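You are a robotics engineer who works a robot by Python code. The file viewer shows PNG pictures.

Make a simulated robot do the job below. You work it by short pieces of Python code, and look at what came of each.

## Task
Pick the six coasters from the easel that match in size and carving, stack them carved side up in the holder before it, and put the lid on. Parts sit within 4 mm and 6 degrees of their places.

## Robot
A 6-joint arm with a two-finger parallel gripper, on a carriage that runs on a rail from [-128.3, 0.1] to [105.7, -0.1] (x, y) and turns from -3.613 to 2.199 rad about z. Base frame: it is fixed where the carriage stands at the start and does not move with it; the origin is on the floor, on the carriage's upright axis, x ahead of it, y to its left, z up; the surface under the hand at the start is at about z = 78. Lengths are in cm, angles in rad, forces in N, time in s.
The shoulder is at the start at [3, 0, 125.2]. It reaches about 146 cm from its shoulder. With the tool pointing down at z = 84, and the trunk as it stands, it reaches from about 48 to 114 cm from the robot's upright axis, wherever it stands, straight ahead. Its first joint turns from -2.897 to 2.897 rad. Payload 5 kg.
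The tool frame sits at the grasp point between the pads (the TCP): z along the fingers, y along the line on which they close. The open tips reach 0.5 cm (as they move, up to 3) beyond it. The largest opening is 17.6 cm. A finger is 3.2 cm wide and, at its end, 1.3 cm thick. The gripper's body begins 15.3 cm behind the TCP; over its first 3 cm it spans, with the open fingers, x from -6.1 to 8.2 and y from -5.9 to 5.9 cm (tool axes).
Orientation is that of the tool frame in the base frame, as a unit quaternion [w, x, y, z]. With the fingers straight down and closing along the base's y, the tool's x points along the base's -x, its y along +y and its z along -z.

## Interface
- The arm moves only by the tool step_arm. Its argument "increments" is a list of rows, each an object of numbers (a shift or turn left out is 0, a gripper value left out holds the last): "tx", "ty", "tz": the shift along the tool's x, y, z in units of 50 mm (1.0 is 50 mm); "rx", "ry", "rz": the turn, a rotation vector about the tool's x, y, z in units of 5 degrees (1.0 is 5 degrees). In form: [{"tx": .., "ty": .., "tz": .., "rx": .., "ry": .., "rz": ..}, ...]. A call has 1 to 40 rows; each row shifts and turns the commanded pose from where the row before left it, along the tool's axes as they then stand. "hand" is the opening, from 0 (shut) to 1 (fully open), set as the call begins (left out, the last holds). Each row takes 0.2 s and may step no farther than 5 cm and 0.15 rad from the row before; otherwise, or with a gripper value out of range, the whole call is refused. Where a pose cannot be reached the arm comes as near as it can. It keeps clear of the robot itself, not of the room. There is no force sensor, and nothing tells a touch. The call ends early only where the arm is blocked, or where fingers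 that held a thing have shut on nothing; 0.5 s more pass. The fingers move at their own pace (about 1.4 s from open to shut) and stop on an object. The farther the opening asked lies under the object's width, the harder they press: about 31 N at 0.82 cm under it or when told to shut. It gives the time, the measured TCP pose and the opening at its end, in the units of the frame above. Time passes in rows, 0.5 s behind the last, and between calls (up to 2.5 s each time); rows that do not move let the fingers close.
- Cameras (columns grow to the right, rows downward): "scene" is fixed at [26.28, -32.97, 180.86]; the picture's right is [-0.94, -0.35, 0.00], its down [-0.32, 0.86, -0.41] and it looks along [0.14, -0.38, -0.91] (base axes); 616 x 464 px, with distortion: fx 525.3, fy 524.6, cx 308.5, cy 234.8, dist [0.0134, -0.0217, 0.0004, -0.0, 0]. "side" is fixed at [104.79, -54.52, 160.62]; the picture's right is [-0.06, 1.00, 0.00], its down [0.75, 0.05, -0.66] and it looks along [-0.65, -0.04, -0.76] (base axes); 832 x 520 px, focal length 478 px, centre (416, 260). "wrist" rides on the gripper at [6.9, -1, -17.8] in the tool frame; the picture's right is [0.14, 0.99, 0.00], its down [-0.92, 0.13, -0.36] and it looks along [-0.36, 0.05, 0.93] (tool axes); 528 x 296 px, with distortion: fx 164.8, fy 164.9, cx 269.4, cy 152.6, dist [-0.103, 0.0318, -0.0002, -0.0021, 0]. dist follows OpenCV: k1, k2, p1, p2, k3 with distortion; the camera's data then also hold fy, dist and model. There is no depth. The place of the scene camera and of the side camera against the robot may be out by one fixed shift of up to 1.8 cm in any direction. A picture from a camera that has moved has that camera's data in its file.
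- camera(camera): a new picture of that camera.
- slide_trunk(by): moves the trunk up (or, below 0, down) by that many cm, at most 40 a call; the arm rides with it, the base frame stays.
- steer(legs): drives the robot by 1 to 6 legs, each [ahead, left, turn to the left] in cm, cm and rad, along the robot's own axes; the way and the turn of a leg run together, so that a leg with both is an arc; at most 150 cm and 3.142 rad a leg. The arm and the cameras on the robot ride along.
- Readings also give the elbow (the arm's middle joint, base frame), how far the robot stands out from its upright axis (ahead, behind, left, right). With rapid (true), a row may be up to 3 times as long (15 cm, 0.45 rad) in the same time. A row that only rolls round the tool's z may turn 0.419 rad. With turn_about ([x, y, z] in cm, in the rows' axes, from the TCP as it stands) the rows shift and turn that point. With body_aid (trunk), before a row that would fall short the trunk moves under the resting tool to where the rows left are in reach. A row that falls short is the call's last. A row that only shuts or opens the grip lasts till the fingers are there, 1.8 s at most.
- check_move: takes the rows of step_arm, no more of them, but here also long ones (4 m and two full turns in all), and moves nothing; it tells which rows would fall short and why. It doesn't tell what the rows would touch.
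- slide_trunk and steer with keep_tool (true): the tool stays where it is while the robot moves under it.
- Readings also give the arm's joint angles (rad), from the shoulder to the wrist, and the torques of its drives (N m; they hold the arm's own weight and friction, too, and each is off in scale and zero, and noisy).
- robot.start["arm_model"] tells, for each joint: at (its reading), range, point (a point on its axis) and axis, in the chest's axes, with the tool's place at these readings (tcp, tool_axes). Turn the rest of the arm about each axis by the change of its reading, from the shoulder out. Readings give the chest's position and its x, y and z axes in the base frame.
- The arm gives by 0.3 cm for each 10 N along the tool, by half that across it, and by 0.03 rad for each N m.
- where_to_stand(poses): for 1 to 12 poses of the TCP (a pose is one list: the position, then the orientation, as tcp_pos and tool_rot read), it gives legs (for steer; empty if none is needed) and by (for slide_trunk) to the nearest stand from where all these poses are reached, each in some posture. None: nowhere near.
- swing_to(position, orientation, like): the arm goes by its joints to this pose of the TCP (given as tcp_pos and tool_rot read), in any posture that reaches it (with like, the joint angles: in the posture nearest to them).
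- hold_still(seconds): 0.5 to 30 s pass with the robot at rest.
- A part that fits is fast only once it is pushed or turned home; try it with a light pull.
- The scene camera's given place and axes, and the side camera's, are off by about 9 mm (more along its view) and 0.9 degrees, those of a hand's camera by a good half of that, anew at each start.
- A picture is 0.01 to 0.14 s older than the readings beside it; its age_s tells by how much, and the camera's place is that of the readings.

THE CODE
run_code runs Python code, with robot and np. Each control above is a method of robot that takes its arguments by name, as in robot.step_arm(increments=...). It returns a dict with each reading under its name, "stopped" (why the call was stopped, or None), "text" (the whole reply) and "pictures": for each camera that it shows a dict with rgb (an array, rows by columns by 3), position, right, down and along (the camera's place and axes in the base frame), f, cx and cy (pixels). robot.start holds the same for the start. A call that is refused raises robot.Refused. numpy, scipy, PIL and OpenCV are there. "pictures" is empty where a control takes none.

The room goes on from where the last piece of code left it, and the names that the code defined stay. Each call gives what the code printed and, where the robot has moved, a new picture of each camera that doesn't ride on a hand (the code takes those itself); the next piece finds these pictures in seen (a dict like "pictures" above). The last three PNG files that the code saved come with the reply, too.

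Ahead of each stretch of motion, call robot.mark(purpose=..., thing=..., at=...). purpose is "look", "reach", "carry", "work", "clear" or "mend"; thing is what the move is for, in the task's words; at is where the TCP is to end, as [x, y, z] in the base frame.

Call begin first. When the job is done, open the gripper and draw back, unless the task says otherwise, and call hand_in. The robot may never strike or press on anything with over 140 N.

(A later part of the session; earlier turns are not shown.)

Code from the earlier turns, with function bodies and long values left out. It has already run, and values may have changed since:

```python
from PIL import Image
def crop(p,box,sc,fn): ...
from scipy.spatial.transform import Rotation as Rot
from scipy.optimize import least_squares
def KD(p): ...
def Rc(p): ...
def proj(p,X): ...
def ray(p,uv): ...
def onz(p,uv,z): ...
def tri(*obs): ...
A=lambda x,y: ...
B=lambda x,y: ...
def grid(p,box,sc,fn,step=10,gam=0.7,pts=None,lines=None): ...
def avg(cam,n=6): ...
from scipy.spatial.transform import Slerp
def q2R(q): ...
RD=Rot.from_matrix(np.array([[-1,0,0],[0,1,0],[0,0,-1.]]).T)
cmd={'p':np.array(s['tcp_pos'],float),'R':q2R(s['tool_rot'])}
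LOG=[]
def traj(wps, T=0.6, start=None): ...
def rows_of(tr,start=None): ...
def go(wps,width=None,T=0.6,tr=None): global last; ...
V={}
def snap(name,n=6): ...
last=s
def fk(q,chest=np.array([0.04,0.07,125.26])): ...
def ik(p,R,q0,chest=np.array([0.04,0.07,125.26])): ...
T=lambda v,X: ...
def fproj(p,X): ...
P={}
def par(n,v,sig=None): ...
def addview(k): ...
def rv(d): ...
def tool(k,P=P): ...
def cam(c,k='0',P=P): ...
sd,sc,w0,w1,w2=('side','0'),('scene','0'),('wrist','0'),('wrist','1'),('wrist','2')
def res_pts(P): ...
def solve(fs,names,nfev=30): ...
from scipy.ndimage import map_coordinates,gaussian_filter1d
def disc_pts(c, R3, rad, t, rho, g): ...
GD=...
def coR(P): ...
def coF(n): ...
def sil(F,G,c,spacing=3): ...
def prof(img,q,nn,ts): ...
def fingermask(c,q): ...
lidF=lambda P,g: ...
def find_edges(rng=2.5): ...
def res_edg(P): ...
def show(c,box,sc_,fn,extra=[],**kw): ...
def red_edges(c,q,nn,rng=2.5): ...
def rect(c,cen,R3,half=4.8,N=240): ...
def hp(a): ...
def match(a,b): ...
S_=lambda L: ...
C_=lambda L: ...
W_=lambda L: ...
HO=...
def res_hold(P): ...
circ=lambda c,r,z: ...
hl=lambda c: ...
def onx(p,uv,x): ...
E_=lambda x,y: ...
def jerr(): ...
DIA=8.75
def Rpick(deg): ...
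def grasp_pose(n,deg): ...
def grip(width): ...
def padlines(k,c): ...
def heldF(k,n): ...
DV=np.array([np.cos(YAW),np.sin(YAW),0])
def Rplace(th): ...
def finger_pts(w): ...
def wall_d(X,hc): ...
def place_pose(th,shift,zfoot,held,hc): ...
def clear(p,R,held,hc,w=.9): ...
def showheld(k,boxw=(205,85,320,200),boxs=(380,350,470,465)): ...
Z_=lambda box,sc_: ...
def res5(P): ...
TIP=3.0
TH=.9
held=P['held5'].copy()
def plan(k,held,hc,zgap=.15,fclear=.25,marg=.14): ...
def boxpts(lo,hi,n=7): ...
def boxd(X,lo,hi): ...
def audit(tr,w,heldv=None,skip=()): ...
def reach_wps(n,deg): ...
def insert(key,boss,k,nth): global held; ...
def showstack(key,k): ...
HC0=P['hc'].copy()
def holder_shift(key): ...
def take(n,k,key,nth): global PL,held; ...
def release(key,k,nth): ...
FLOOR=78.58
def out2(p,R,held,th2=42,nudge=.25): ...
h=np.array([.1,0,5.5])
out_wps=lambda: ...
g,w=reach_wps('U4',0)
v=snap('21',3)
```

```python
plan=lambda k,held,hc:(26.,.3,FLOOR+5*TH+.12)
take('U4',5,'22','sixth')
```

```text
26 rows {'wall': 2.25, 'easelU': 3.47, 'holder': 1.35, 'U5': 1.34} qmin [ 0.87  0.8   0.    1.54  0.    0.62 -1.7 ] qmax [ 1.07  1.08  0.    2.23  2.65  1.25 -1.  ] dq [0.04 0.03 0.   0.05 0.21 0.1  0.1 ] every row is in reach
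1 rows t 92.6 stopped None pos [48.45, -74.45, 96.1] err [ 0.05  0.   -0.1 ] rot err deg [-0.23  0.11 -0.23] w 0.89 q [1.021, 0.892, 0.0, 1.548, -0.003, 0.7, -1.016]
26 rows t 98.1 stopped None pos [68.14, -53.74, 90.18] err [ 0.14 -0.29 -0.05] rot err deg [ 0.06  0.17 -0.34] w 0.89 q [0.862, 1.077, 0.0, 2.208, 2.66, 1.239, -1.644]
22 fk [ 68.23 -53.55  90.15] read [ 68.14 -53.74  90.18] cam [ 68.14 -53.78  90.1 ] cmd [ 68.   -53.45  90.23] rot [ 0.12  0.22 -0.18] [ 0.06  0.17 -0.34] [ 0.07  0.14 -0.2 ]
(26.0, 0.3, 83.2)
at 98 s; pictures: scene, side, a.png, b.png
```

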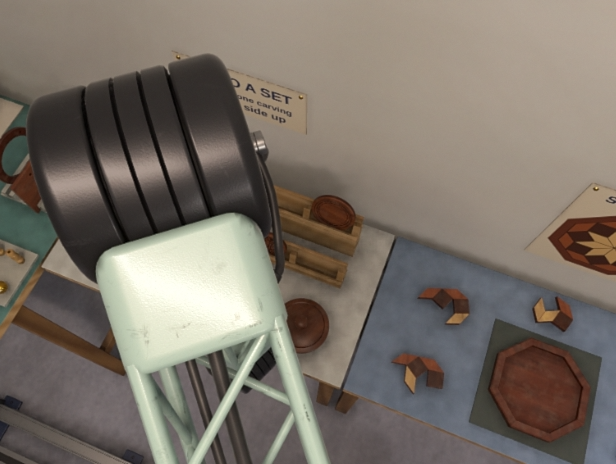

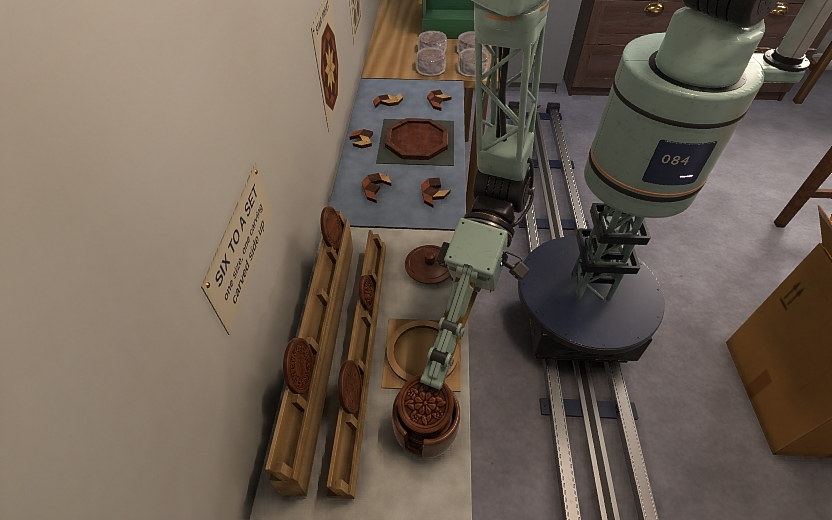

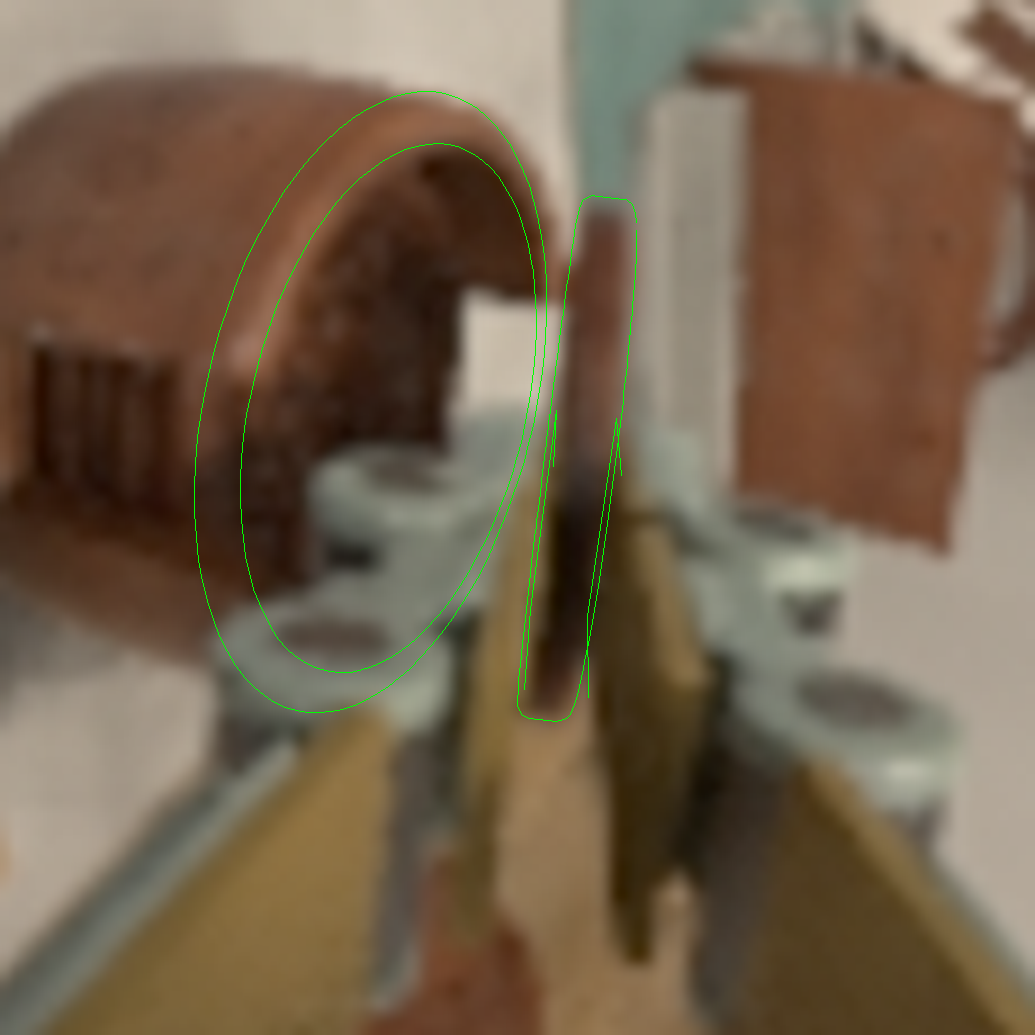

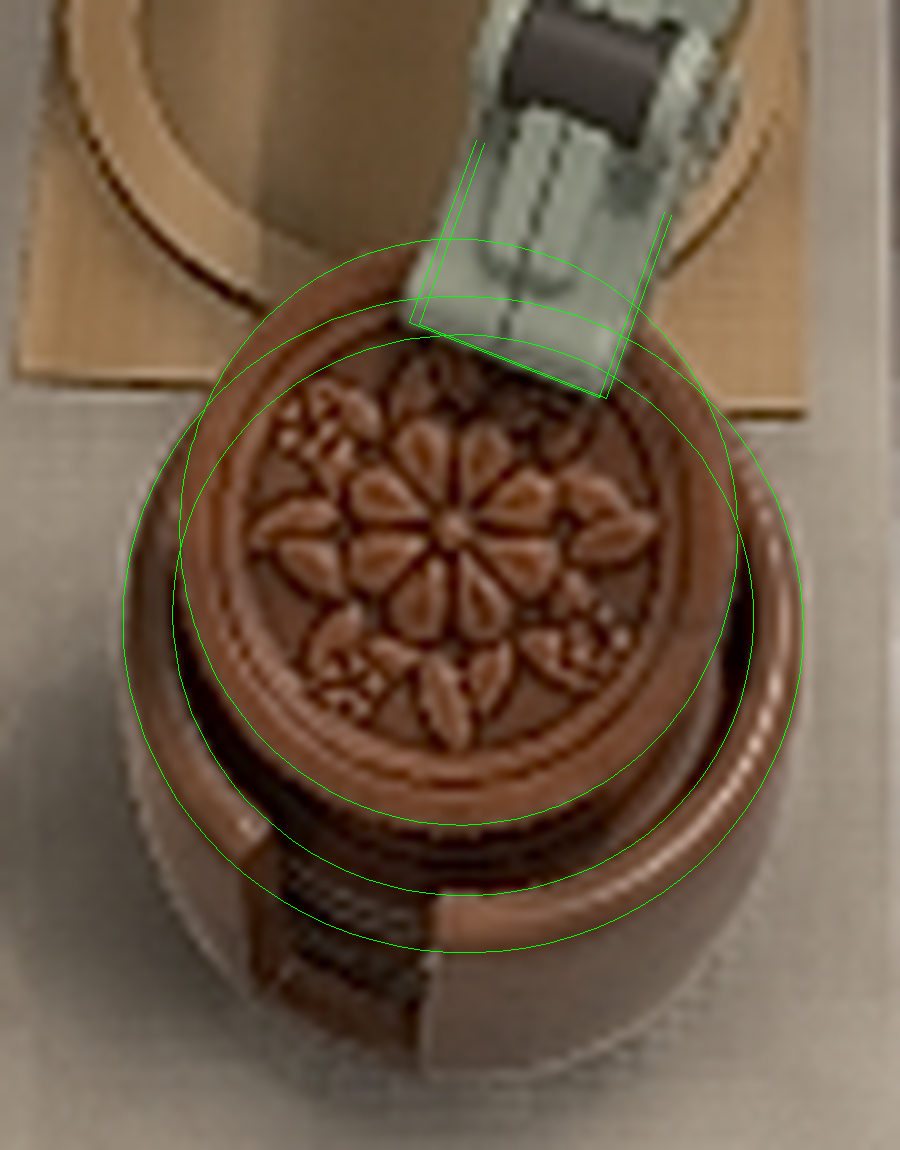

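```python
out_wps=lambda:out2(cmd['p'].copy(),cmd['R'],held,39,.18)
BIAS=np.array([.08,-.18,-.1])
insert('22',(452,529),5,'sixth');release('23',6,'sixth')
```

```text
held [0.11 0.   5.68] bias [ 0.16 -0.26 -0.1 ]
(np.float64(0.19462098952357296), np.float64(0.6940581660460462))
7 rows t 99.6 stopped None pos [68.46, -53.68, 87.93] err [ 0.29 -0.23 -0.15] rot err deg [ 0.06  0.24 -0.17] w 0.89 q [0.86, 1.114, 0.0, 2.189, 2.665, 1.257, -1.651]
22b fk [ 68.4  -53.58  88.04] read [ 68.46 -53.68  87.93] cam [ 68.31 -53.72  87.96] cmd [ 68.17 -53.45  88.08] rot [ 0.15  0.1  -0.24] [ 0.06  0.24 -0.17] [ 0.06  0.23 -0.19]
[-0.47, -49.36, -1.59, -3.05, -0.51, 4.65, 0.33] [-0.93, -47.37, -1.03, -1.35, -0.3, 4.69, 0.21]
1 rows t 100.4 stopped None pos [68.31, -53.61, 87.83] err [ 0.14 -0.16 -0.25] rot err deg [ 0.06  0.17 -0.34] w 1.69 q [0.86, 1.115, 0.0, 2.189, 2.667, 1.257, -1.653]
11 rows t 103.0 stopped None pos [64.56, -52.2, 94.01] err [ 0.3  -0.17  0.01] rot err deg [-0.08  0.09 -0.63] w 1.69 q [0.857, 0.899, 0.0, 2.267, 2.653, 0.911, -1.587]
23 fk [ 64.58 -52.12  94.05] read [ 64.56 -52.2   94.01] cam [ 64.43 -52.15  93.86] cmd [ 64.26 -52.03  94.  ] rot [-0.04  0.06 -0.53] [-0.08  0.09 -0.63] [-0.06  0.14 -0.45]
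holder [-0.01 -0.02  0.  ]
at 103 s; pictures: scene, side, c.png, b.png
```

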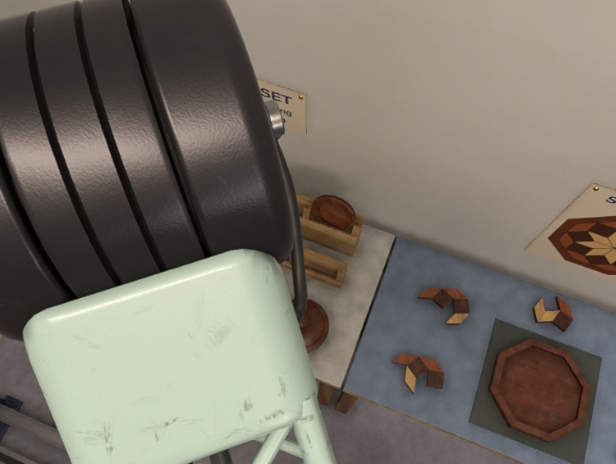

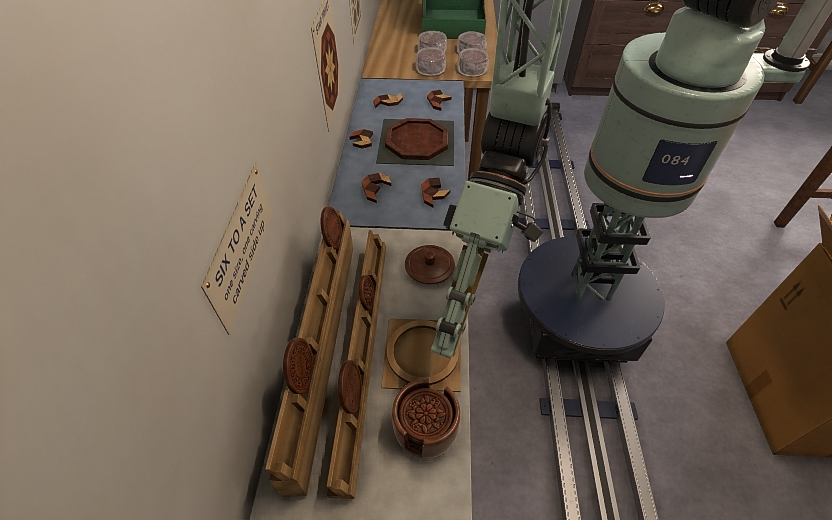

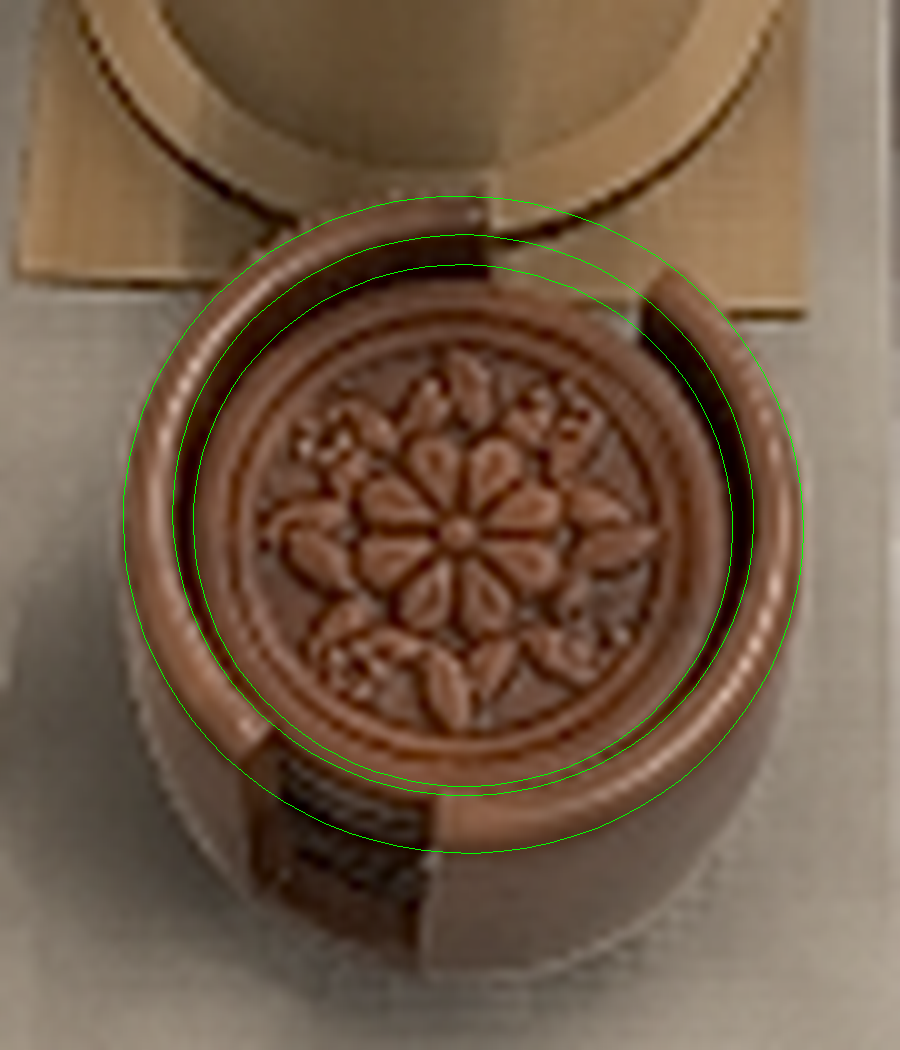

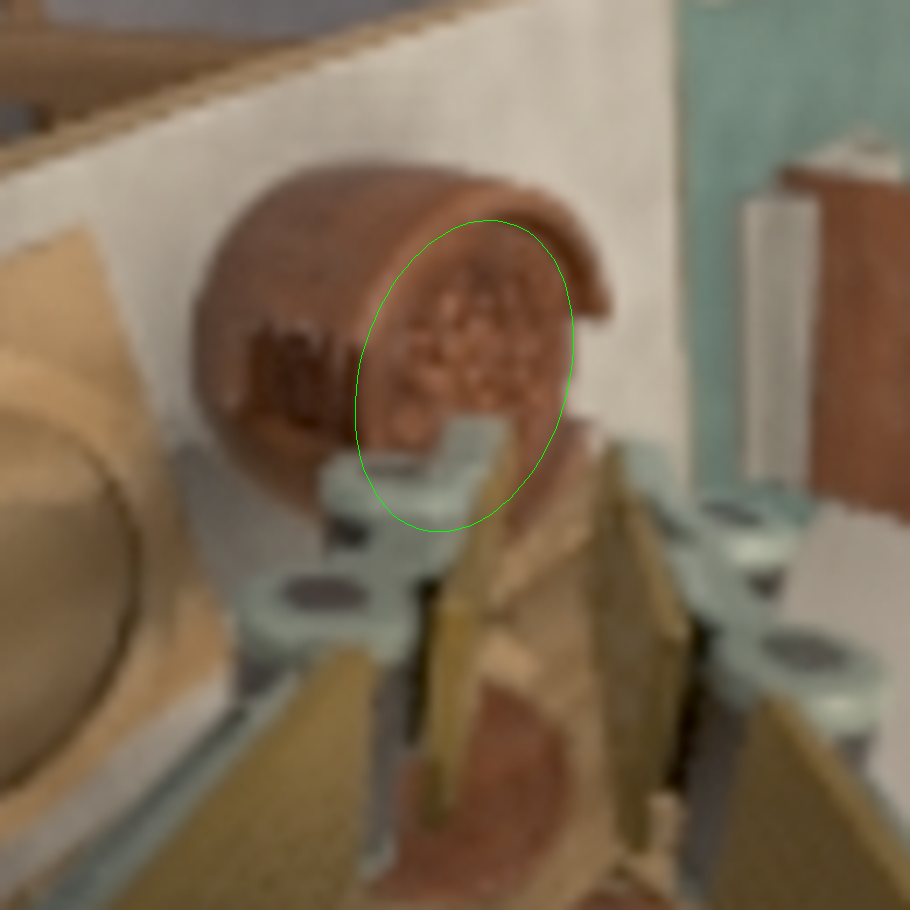

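```python
lc=P['lid'][:2];cs=cam(*sd)
print('knob base',onx(cs,(429.3,264.7),lc[0]+1.0),'top far',onx(cs,(429.3,251.3),lc[0]-.8),'width',np.ptp(onz(cs,[(424,256),(434.7,256)],81)[:,1]))
ims=[]
for c,box in((sd,(400,235,460,295)),(sc,(271,295,331,355)),(('wrist','12'),(296,96,356,156)),(('wrist','21'),(334,48,394,108))):
    L=[fproj(cam(*c),circ(lc,r_,z)) for r_,z in((5.5,78.6),(1.0,79.6),(1.15,81.2))]
    ims.append(np.vstack([np.array(grid(V[c[1]][c[0]],box,6,None,0,lines=L)),np.array(grid(V[c[1]][c[0]],box,6,None,0))]))
Image.fromarray(np.hstack(ims)).save('a.png')
RL=Rplace(90);gl=np.r_[lc,80.0+TIP]
w=[(gl+[0,0,5.5],RL,18),(gl+[0,0,1.5],RL,7),(gl,RL,4)];audit(traj(w),4.5)
```

```text
knob base [[ 37.94 -55.78  79.28]] top far [[ 36.14 -55.88  81.63]] width 2.3052214669496465
16 rows {'table': 1.5, 'lid': -2.0} qmin [ 0.87  0.79  0.    2.09 -0.    0.12 -1.59] qmax [1.03 0.9  0.   2.27 2.63 0.89 0.89] dq [0.02 0.03 0.   0.03 0.83 0.14 0.81] every row is in reach
at 103 s; pictures: scene, side, a.png
```

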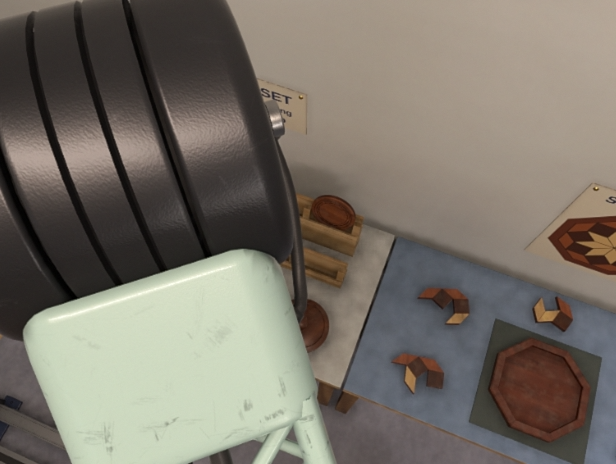

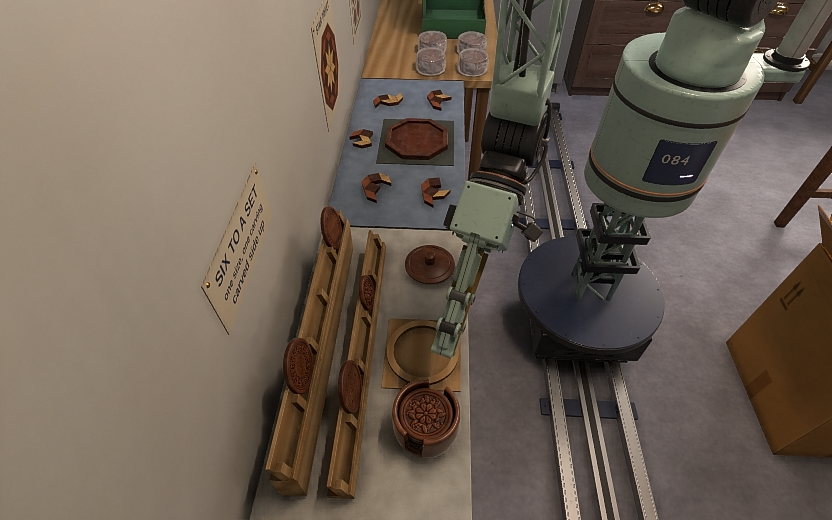

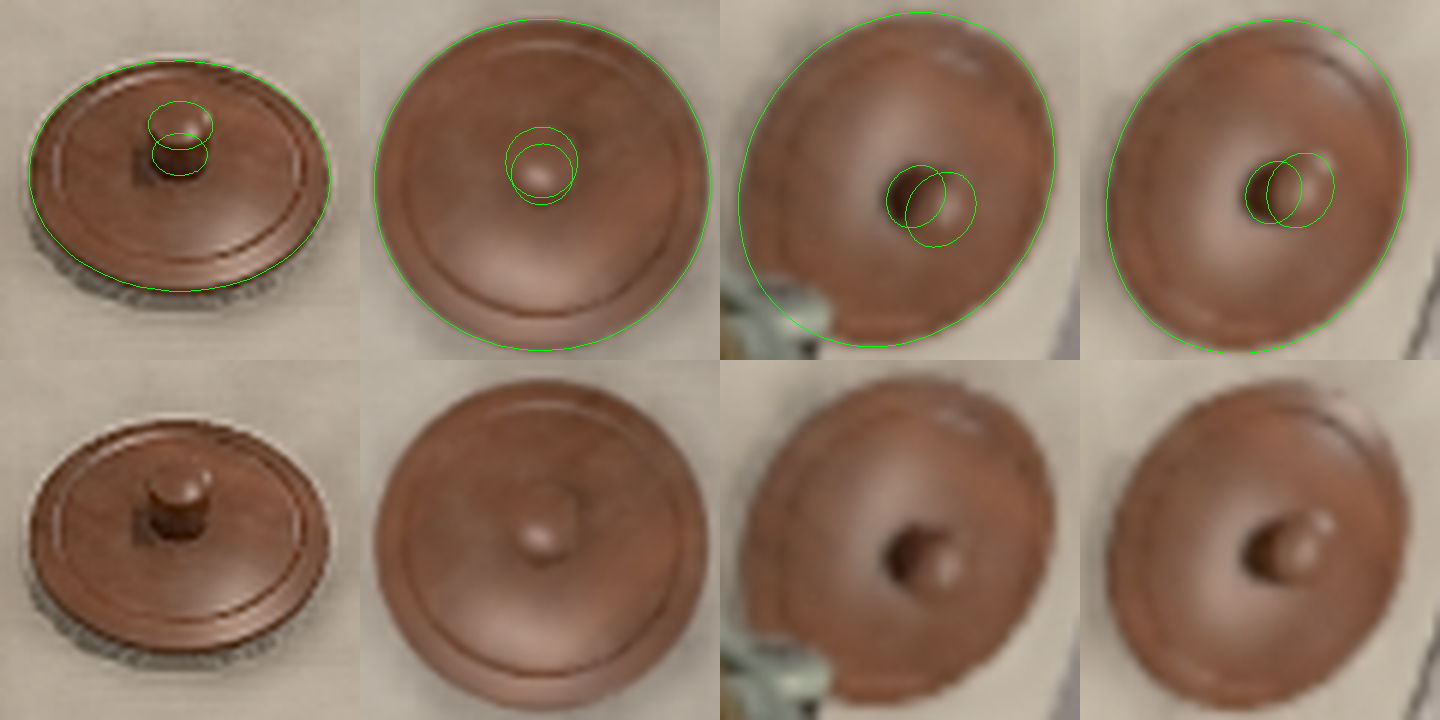

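```python
gl=np.r_[lc,79.85+TIP]+[-.08,.08,.08]
for yaw in(0,-30,-60):
  for lean in(0,8,14):
    RL=Rot.from_rotvec([0,0,np.radians(yaw)])*RD
    mid=Rot.from_rotvec([np.radians(lean),0,0])*Slerp([0,1],Rot.concatenate([cmd['R'],RL]))(.55)
    w=[(cmd['p']*.45+(gl+[0,0,5.5])*.55,mid,18),(gl+[0,0,5.5],RL,18),(gl+[0,0,1.5],RL,7),(gl,RL,4)];print(yaw,lean);audit(traj(w),4.5)
```

```text
0 0
23 rows {'table': 1.43, 'lid': -2.07} qmin [ 0.87  0.81  0.    2.07 -0.    0.15 -1.73] qmax [ 1.06  0.9   0.    2.27  2.62  0.9  -1.03] dq [0.04 0.02 0.   0.02 0.21 0.07 0.11] every row is in reach
0 8
23 rows {'table': 1.43, 'lid': -2.07} qmin [ 0.87  0.82  0.    2.01 -0.    0.15 -1.63] qmax [ 1.09  0.9   0.    2.27  2.61  0.9  -1.03] dq [0.04 0.02 0.   0.04 0.21 0.07 0.07] every row is in reach
0 14
24 rows {'table': 1.43, 'lid': -2.07} qmin [ 0.88  0.82  0.    1.95 -0.    0.15 -1.6 ] qmax [ 1.11  0.9   0.    2.27  2.61  0.9  -1.03] dq [0.05 0.02 0.   0.05 0.22 0.07 0.09] every row is in reach
-30 0
20 rows {'table': 1.43, 'lid': -2.07} qmin [ 0.87  0.81  0.    2.09 -0.    0.15 -1.67] qmax [ 1.04  0.9   0.    2.27  2.62  0.9  -0.5 ] dq [0.03 0.02 0.   0.02 0.32 0.09 0.2 ] every row is in reach
-30 8
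20 rows {'table': 1.43, 'lid': -2.07} qmin [ 0.87  0.82  0.    2.05 -0.    0.15 -1.6 ] qmax [ 1.07  0.9   0.    2.27  2.61  0.9  -0.5 ] dq [0.04 0.02 0.   0.04 0.25 0.09 0.13] every row is in reach
-30 14
21 rows {'table': 1.43, 'lid': -2.07} qmin [ 0.88  0.82  0.    1.99 -0.    0.15 -1.59] qmax [ 1.08  0.9   0.    2.27  2.61  0.9  -0.5 ] dq [0.04 0.02 0.   0.05 0.27 0.08 0.15] every row is in reach
-60 0
17 rows {'table': 1.43, 'lid': -2.07} qmin [ 0.87  0.8   0.    2.09 -0.    0.15 -1.62] qmax [1.03 0.9  0.   2.27 2.62 0.89 0.02] dq [0.03 0.02 0.   0.02 0.5  0.12 0.4 ] every row is in reach
-60 8
17 rows {'table': 1.43, 'lid': -2.07} qmin [ 0.87  0.81  0.    2.08 -0.    0.15 -1.59] qmax [1.05 0.9  0.   2.27 2.61 0.89 0.02] dq [0.04 0.02 0.   0.04 0.32 0.12 0.23] every row is in reach
-60 14
18 rows {'table': 1.43, 'lid': -2.07} qmin [ 0.88  0.82  0.    2.03 -0.    0.15 -1.58] qmax [1.06 0.9  0.   2.27 2.61 0.89 0.02] dq [0.04 0.02 0.   0.05 0.34 0.11 0.24] every row is in reach
at 103 s; pictures: scene, side
```

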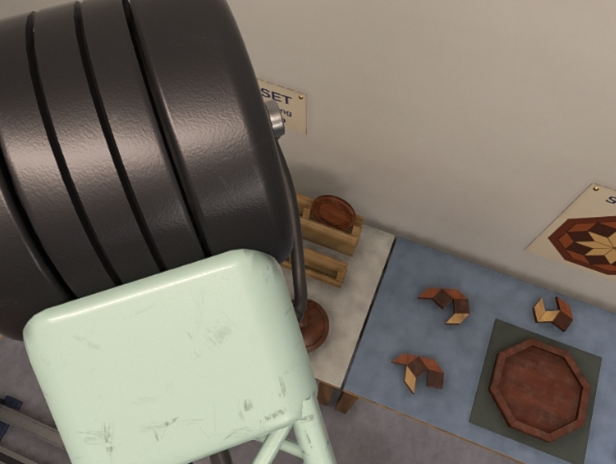

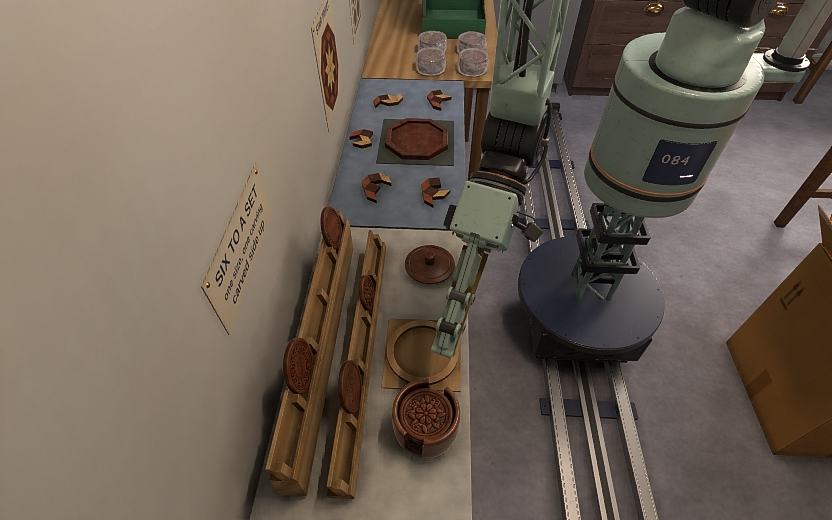

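```python
RL=RD
w=[(gl+[0,0,5.5],RL,18),(gl+[0,0,1.5],RL,7),(gl,RL,4)];audit(traj(w),4.5)
robot.mark(purpose='reach',thing='lid',at=gl.tolist())
go(w,width=4.5);v=snap('24',4);addview('24');print(last['joint torques'])
for c,box,sc_,fn in(('wrist',(210,80,330,200),8,'a.png'),('side',(395,215,465,295),11,'b.png')):
    grid(v[c],box,sc_,fn,0,lines=padlines('24',c)+[fproj(cam(c,'24'),circ(lc,r_,z)) for r_,z in((5.5,78.6),(1.15,81.2))])
```

```text
23 rows {'table': 1.43, 'lid': -2.07} qmin [ 0.87  0.81  0.    2.07 -0.    0.15 -1.73] qmax [ 1.06  0.9   0.    2.27  2.62  0.9  -1.03] dq [0.04 0.02 0.   0.02 0.21 0.07 0.11] every row is in reach
23 rows t 108.1 stopped None pos [37.03, -55.74, 82.99] err [ 0.17 -0.04  0.06] rot err deg [ 0.    0.23 -0.34] w 4.49 q [1.021, 0.902, 0.0, 2.087, -0.016, 0.154, -1.0]
24 fk [ 37.09 -55.65  82.89] read [ 37.03 -55.74  82.99] cam [ 37.3  -55.72  82.95] cmd [ 36.86 -55.7   82.93] rot [-0.    0.16 -0.29] [ 0.    0.23 -0.34] [-0.05  0.15 -0.22]
[-0.8, -46.29, -1.54, -4.81, -0.48, 0.02, 0.28]
at 108 s; pictures: scene, side, a.png, b.png
```

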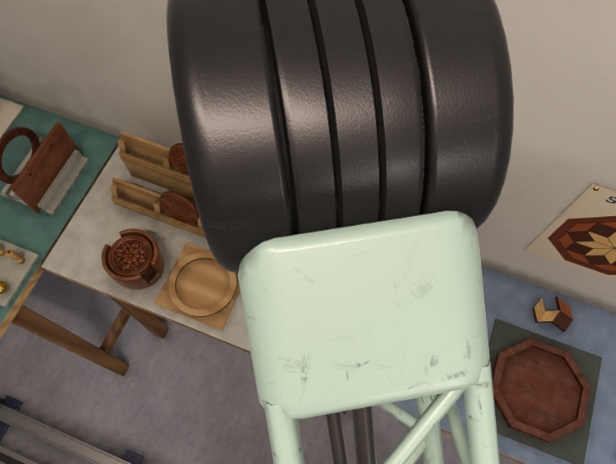

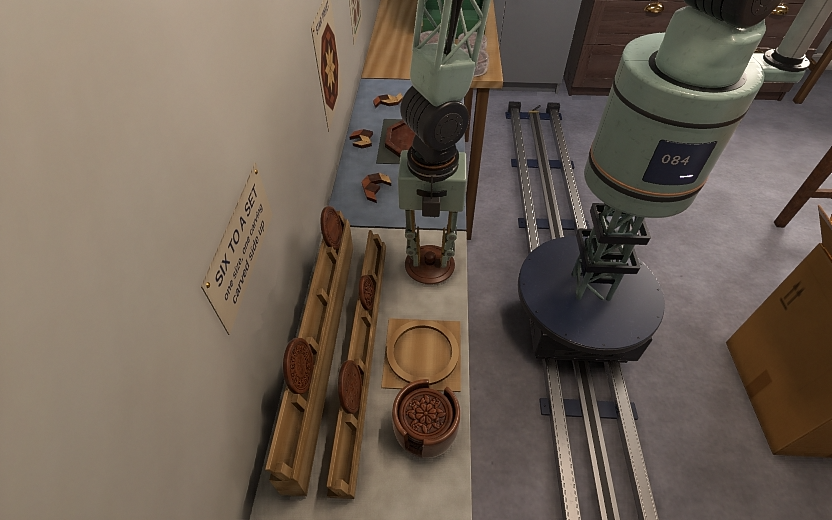

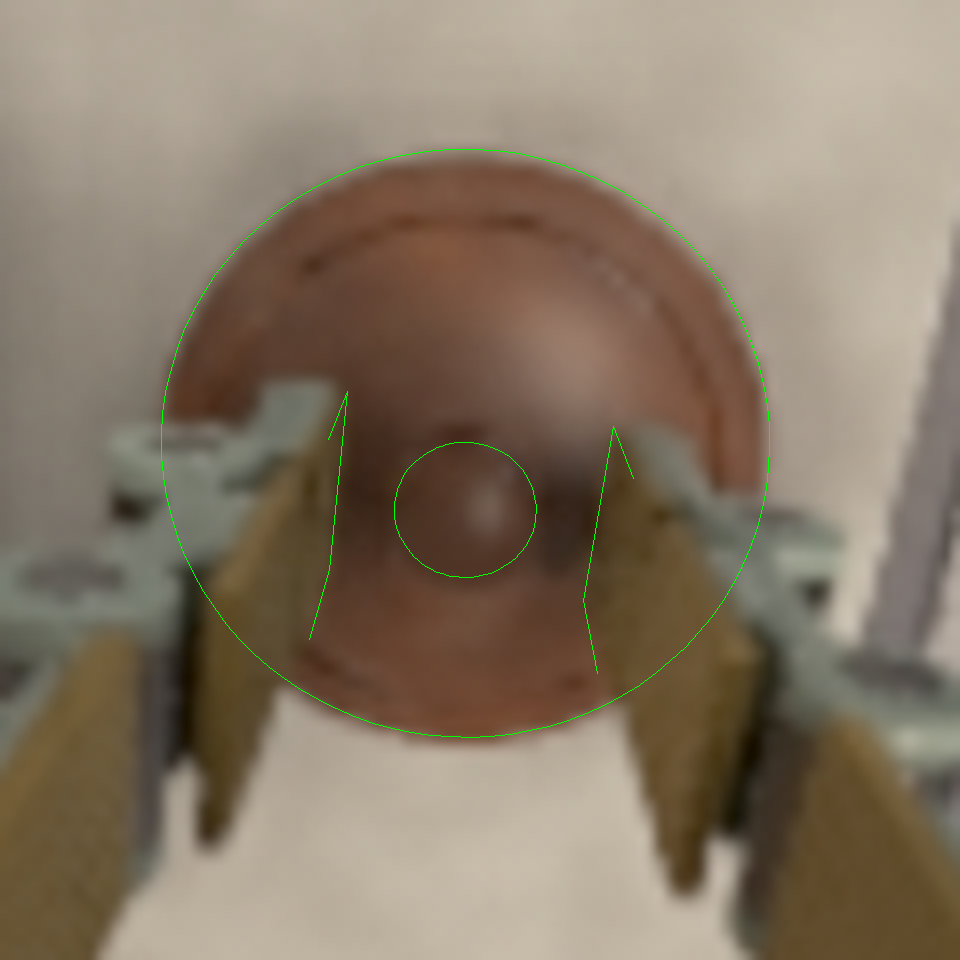

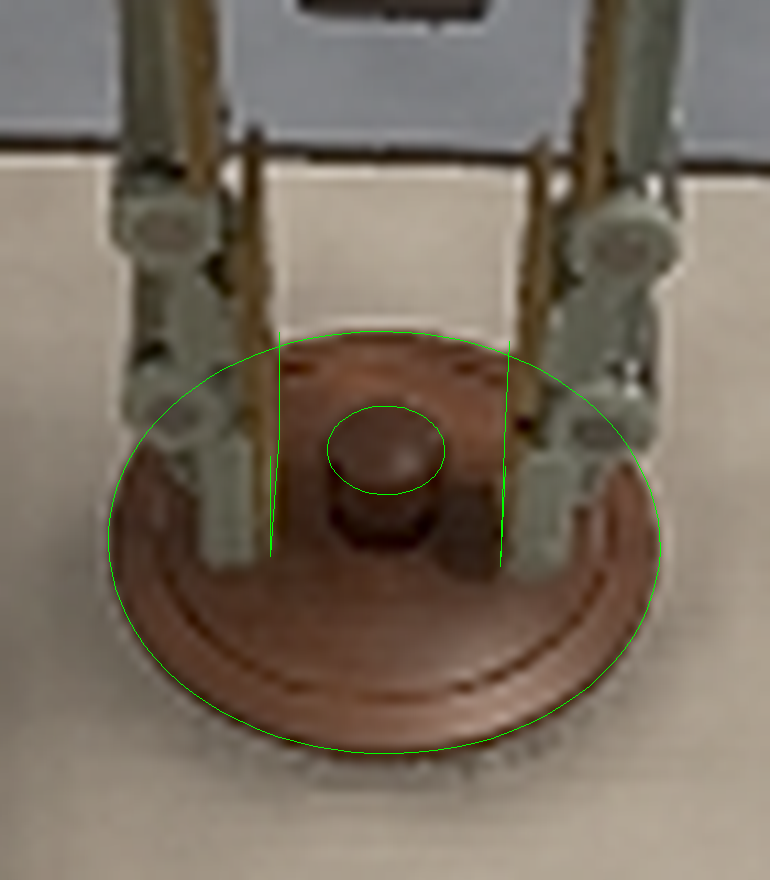

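```python
r=grip(0);assert 1.8<r['width']<2.7
v=snap('25',3);addview('25');t,R=tool('25');lid_in=R.T@(P['lid'][:3]-t);lid_in[1]=0;lid_in[0]-=.05;print(lid_in)
p0=cmd['p'].copy();tg=np.r_[P['hc'],0]-RD.apply(lid_in)*[1,1,0]+[-.1,.08,p0[2]]
robot.mark(purpose='carry',thing='lid onto the holder',at=(tg+[0,0,6.5]).tolist())
go([(p0+[0,0,2.5],RD,8),(p0+[12,0,10.5],RD,18),(tg+[0,0,10.8],RD,18),(tg+[0,0,8.2],RD,4)])
v=snap('26',4);addview('26');print(last['joint torques'])
def showlid(k):
    t,R=tool(k);c0=t+R@lid_in;print('lid centre',c0,'holder',P['hc'])
    for c,box,sc_,fn in(('wrist',(210,80,330,200),8,'a.png'),('side',(380,355,470,465),10,'b.png')):
        grid(V[k][c],box,sc_,fn,0,lines=[fproj(cam(c,k),circ(c0,5.5,c0[2]))])
showlid('26')
```

```text
1 rows t 108.8 stopped None pos [37.04, -55.75, 82.98] err [ 0.18 -0.05  0.05] rot err deg [-0.11  0.23 -0.34] w 2.38 q [1.019, 0.901, 0.0, 2.089, -0.019, 0.152, -0.997]
25 fk [ 37.17 -55.54  82.93] read [ 37.04 -55.75  82.98] cam [ 37.3  -55.73  82.95] cmd [ 36.86 -55.7   82.93] rot [-0.06  0.15 -0.18] [-0.11  0.23 -0.34] [-0.1   0.15 -0.21]
[0.16 0.   4.33]
19 rows t 112.9 stopped None pos [73.09, -55.34, 91.02] err [ 0.18 -0.21 -0.11] rot err deg [ 0.    0.23 -0.34] w 2.38 q [0.667, 0.972, 0.0, 1.487, -0.003, 0.682, -0.66]
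26 fk [ 73.22 -55.27  91.18] read [ 73.09 -55.34  91.02] cam [ 73.09 -55.33  91.07] cmd [ 72.91 -55.13  91.13] rot [-0.1   0.04 -0.26] [ 0.    0.23 -0.34] [-0.02  0.14 -0.21]
[-0.76, -55.91, -2.8, -14.17, -0.52, 0.11, 0.38]
lid centre [ 72.96 -55.32  86.76] holder [ 72.85 -55.21]
at 113 s; pictures: scene, side, a.png, b.png
```

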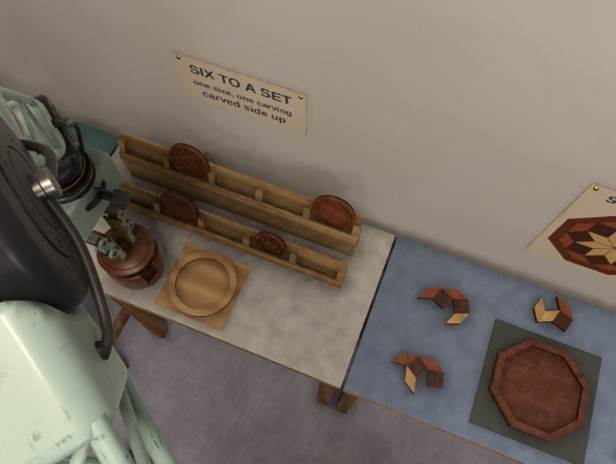

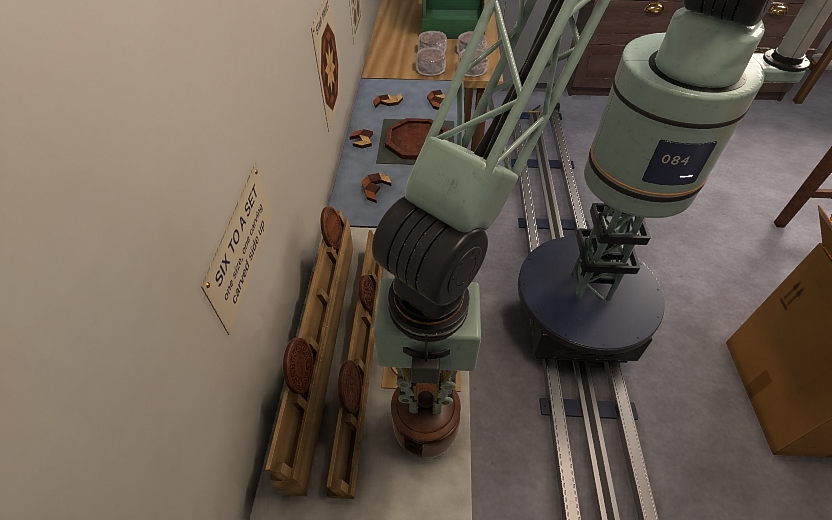

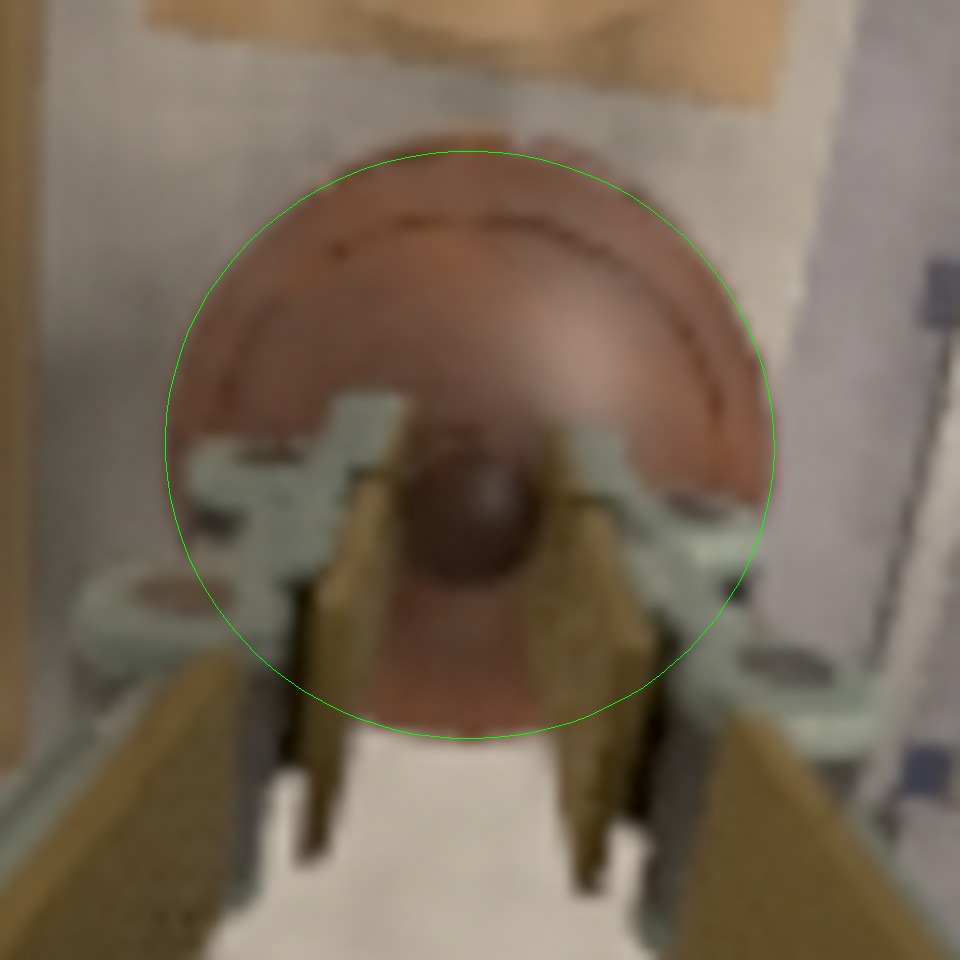

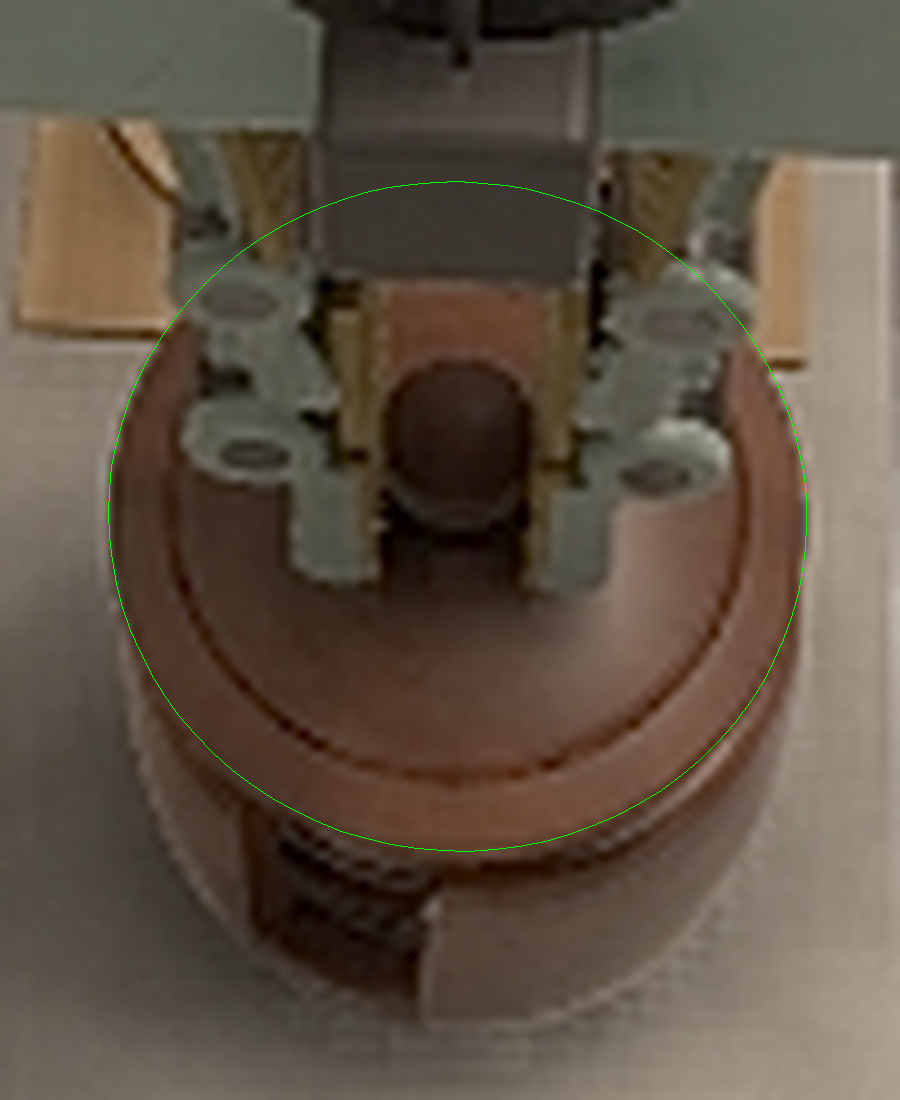

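```python
def groove(c,cen,r_,z,angs,rng=.45):
    cm=cam(*c);img=V[c[1]][c[0]]['rgb'].mean(2);out=[]
    for a in np.radians(angs):
        rr=r_+np.arange(-rng,rng+.001,.02);uv=fproj(cm,np.c_[cen[0]+rr*np.cos(a),cen[1]+rr*np.sin(a),np.full(len(rr),z)])
        p=map_coordinates(img,[uv[:,1],uv[:,0]],order=3,prefilter=False);p=p-np.linspace(p[0],p[-1],len(p));i=p.argmin()
        if 2<i<len(p)-3 and p[i]<-2: out.append(uv[i])
    return np.array(out)
def fitc(obs,x0,free):
    def f(x):
        y=np.array(x0,float);y[free]=x
        return np.concatenate([np.linalg.norm(onz(cam(*c),uv,y[2])[:,:2]-y[:2],axis=1)-y[3] for c,uv in obs])
    o=least_squares(f,np.array(x0,float)[free],loss='soft_l1',f_scale=.05);y=np.array(x0,float);y[free]=o.x;return y,np.std(o.fun)
o0=[(c,groove(c,lc,4.65,78.7,np.arange(0,360,6))) for c in(sd,sc,('wrist','24'))]
g0,e=fitc(o0,[*lc,78.7,4.65],[0,1,2,3]);print(g0,e)
dz=V['26']['mp'][2]-V['25']['mp'][2];c1=[72.96,-55.32]
o1=[(('side','26'),groove(('side','26'),c1,4.65,g0[2]+dz,np.arange(-85,86,4))),(('scene','26'),groove(('scene','26'),c1,4.65,g0[2]+dz,np.arange(80,260,4))),(('wrist','26'),groove(('wrist','26'),c1,4.65,g0[2]+dz,np.arange(95,250,4)))]
print(fitc(o1,[*c1,g0[2]+dz,g0[3]],[0,1,2,3]),g0[2]+dz)
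for o_ in o1: print(o_[0],len(o_[1]),fitc([o_],[*c1,g0[2]+dz,g0[3]],[0,1,3]))
for c in(sd,sc): print(c,[fitc([(c,HO[k][c])],[*HC0,P['hz'][i],P['hr'][i]],[0,1,3])[0] for i,k in enumerate(('in','out'))])
grid(V['26']['scene'],(85,210,175,300),11,'a.png',0,pts=o1[1][1])
```

```text
[ 36.98 -55.81  79.11   4.5 ] 0.062126572177728386
(array([ 73.  , -55.36,  87.18,   4.5 ]), np.float64(0.03393115939464184)) 87.24375652703891
('side', '26') 43 (array([ 73.05, -55.34,  87.24,   4.48]), np.float64(0.019254478357519228))
('scene', '26') 42 (array([ 72.93, -55.37,  87.24,   4.46]), np.float64(0.024003037000777657))
('wrist', '26') 36 (array([ 72.98, -55.33,  87.24,   4.48]), np.float64(0.0340653277324056))
('side', '0') [array([ 72.81, -55.1 ,  84.45,   4.68]), array([ 72.82, -55.17,  84.25,   5.45])]
('scene', '0') [array([ 72.86, -55.19,  84.45,   4.67]), array([ 72.88, -55.21,  84.25,   5.48])]
at 113 s; pictures: a.png
```

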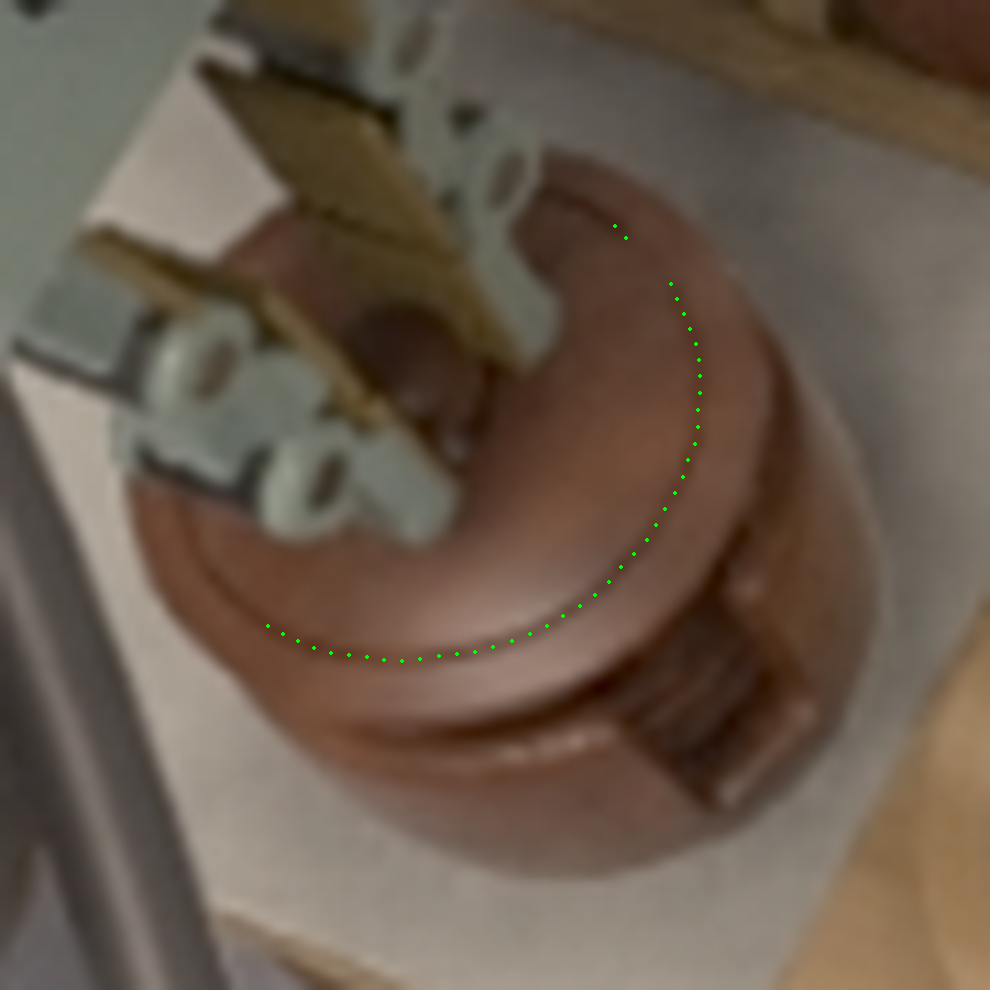

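```python
p1=cmd['p']+[-.16,.15,0]
go([(p1+[0,0,-.6],RD,2),(p1+[0,0,-1.75],RD,1.6)],T=.4)
v=snap('27',4);addview('27');print(last['joint torques'],LOG[-2][1]['joint torques']);showlid('27')
def lidfit(k,zg,wr=True):
    c1=P['hc'];o1=[(('side',k),groove(('side',k),c1,4.55,zg,np.arange(-85,86,4))),(('scene',k),groove(('scene',k),c1,4.55,zg,np.arange(80,260,4)))]
    if wr:o1.append((('wrist',k),groove(('wrist',k),c1,4.55,zg,np.arange(95,250,4))))
    print('groove',fitc(o1,[*c1,zg,4.5],[0,1,2,3]),'expected z',zg);return o1
o1=lidfit('27',g0[2]+V['27']['mp'][2]-V['25']['mp'][2]);print(V['27']['mp'][2]-V['25']['mp'][2])
grid(V['27']['scene'],(85,210,175,300),11,'c.png',0)
```

```text
8 rows t 114.6 stopped None pos [72.9, -55.14, 89.24] err [ 0.15 -0.16 -0.14] rot err deg [ 0.    0.23 -0.34] w 2.38 q [0.667, 0.99, 0.0, 1.496, -0.003, 0.658, -0.658]
27 fk [ 72.88 -54.99  89.28] read [ 72.9  -55.14  89.24] cam [ 72.92 -55.04  89.34] cmd [ 72.75 -54.98  89.38] rot [ 0.01  0.18 -0.37] [ 0.    0.23 -0.34] [-0.02  0.19 -0.27]
[0.49, -56.34, -1.59, -14.18, -0.29, 0.05, 0.34] [-0.76, -55.91, -2.8, -14.17, -0.52, 0.11, 0.38]
lid centre [ 72.72 -55.06  84.96] holder [ 72.85 -55.21]
groove (array([ 72.79, -55.14,  85.44,   4.5 ]), np.float64(0.04008894433651983)) expected z 85.43862544376312
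6.333379604121973
at 115 s; pictures: scene, side, a.png, b.png, c.png
```

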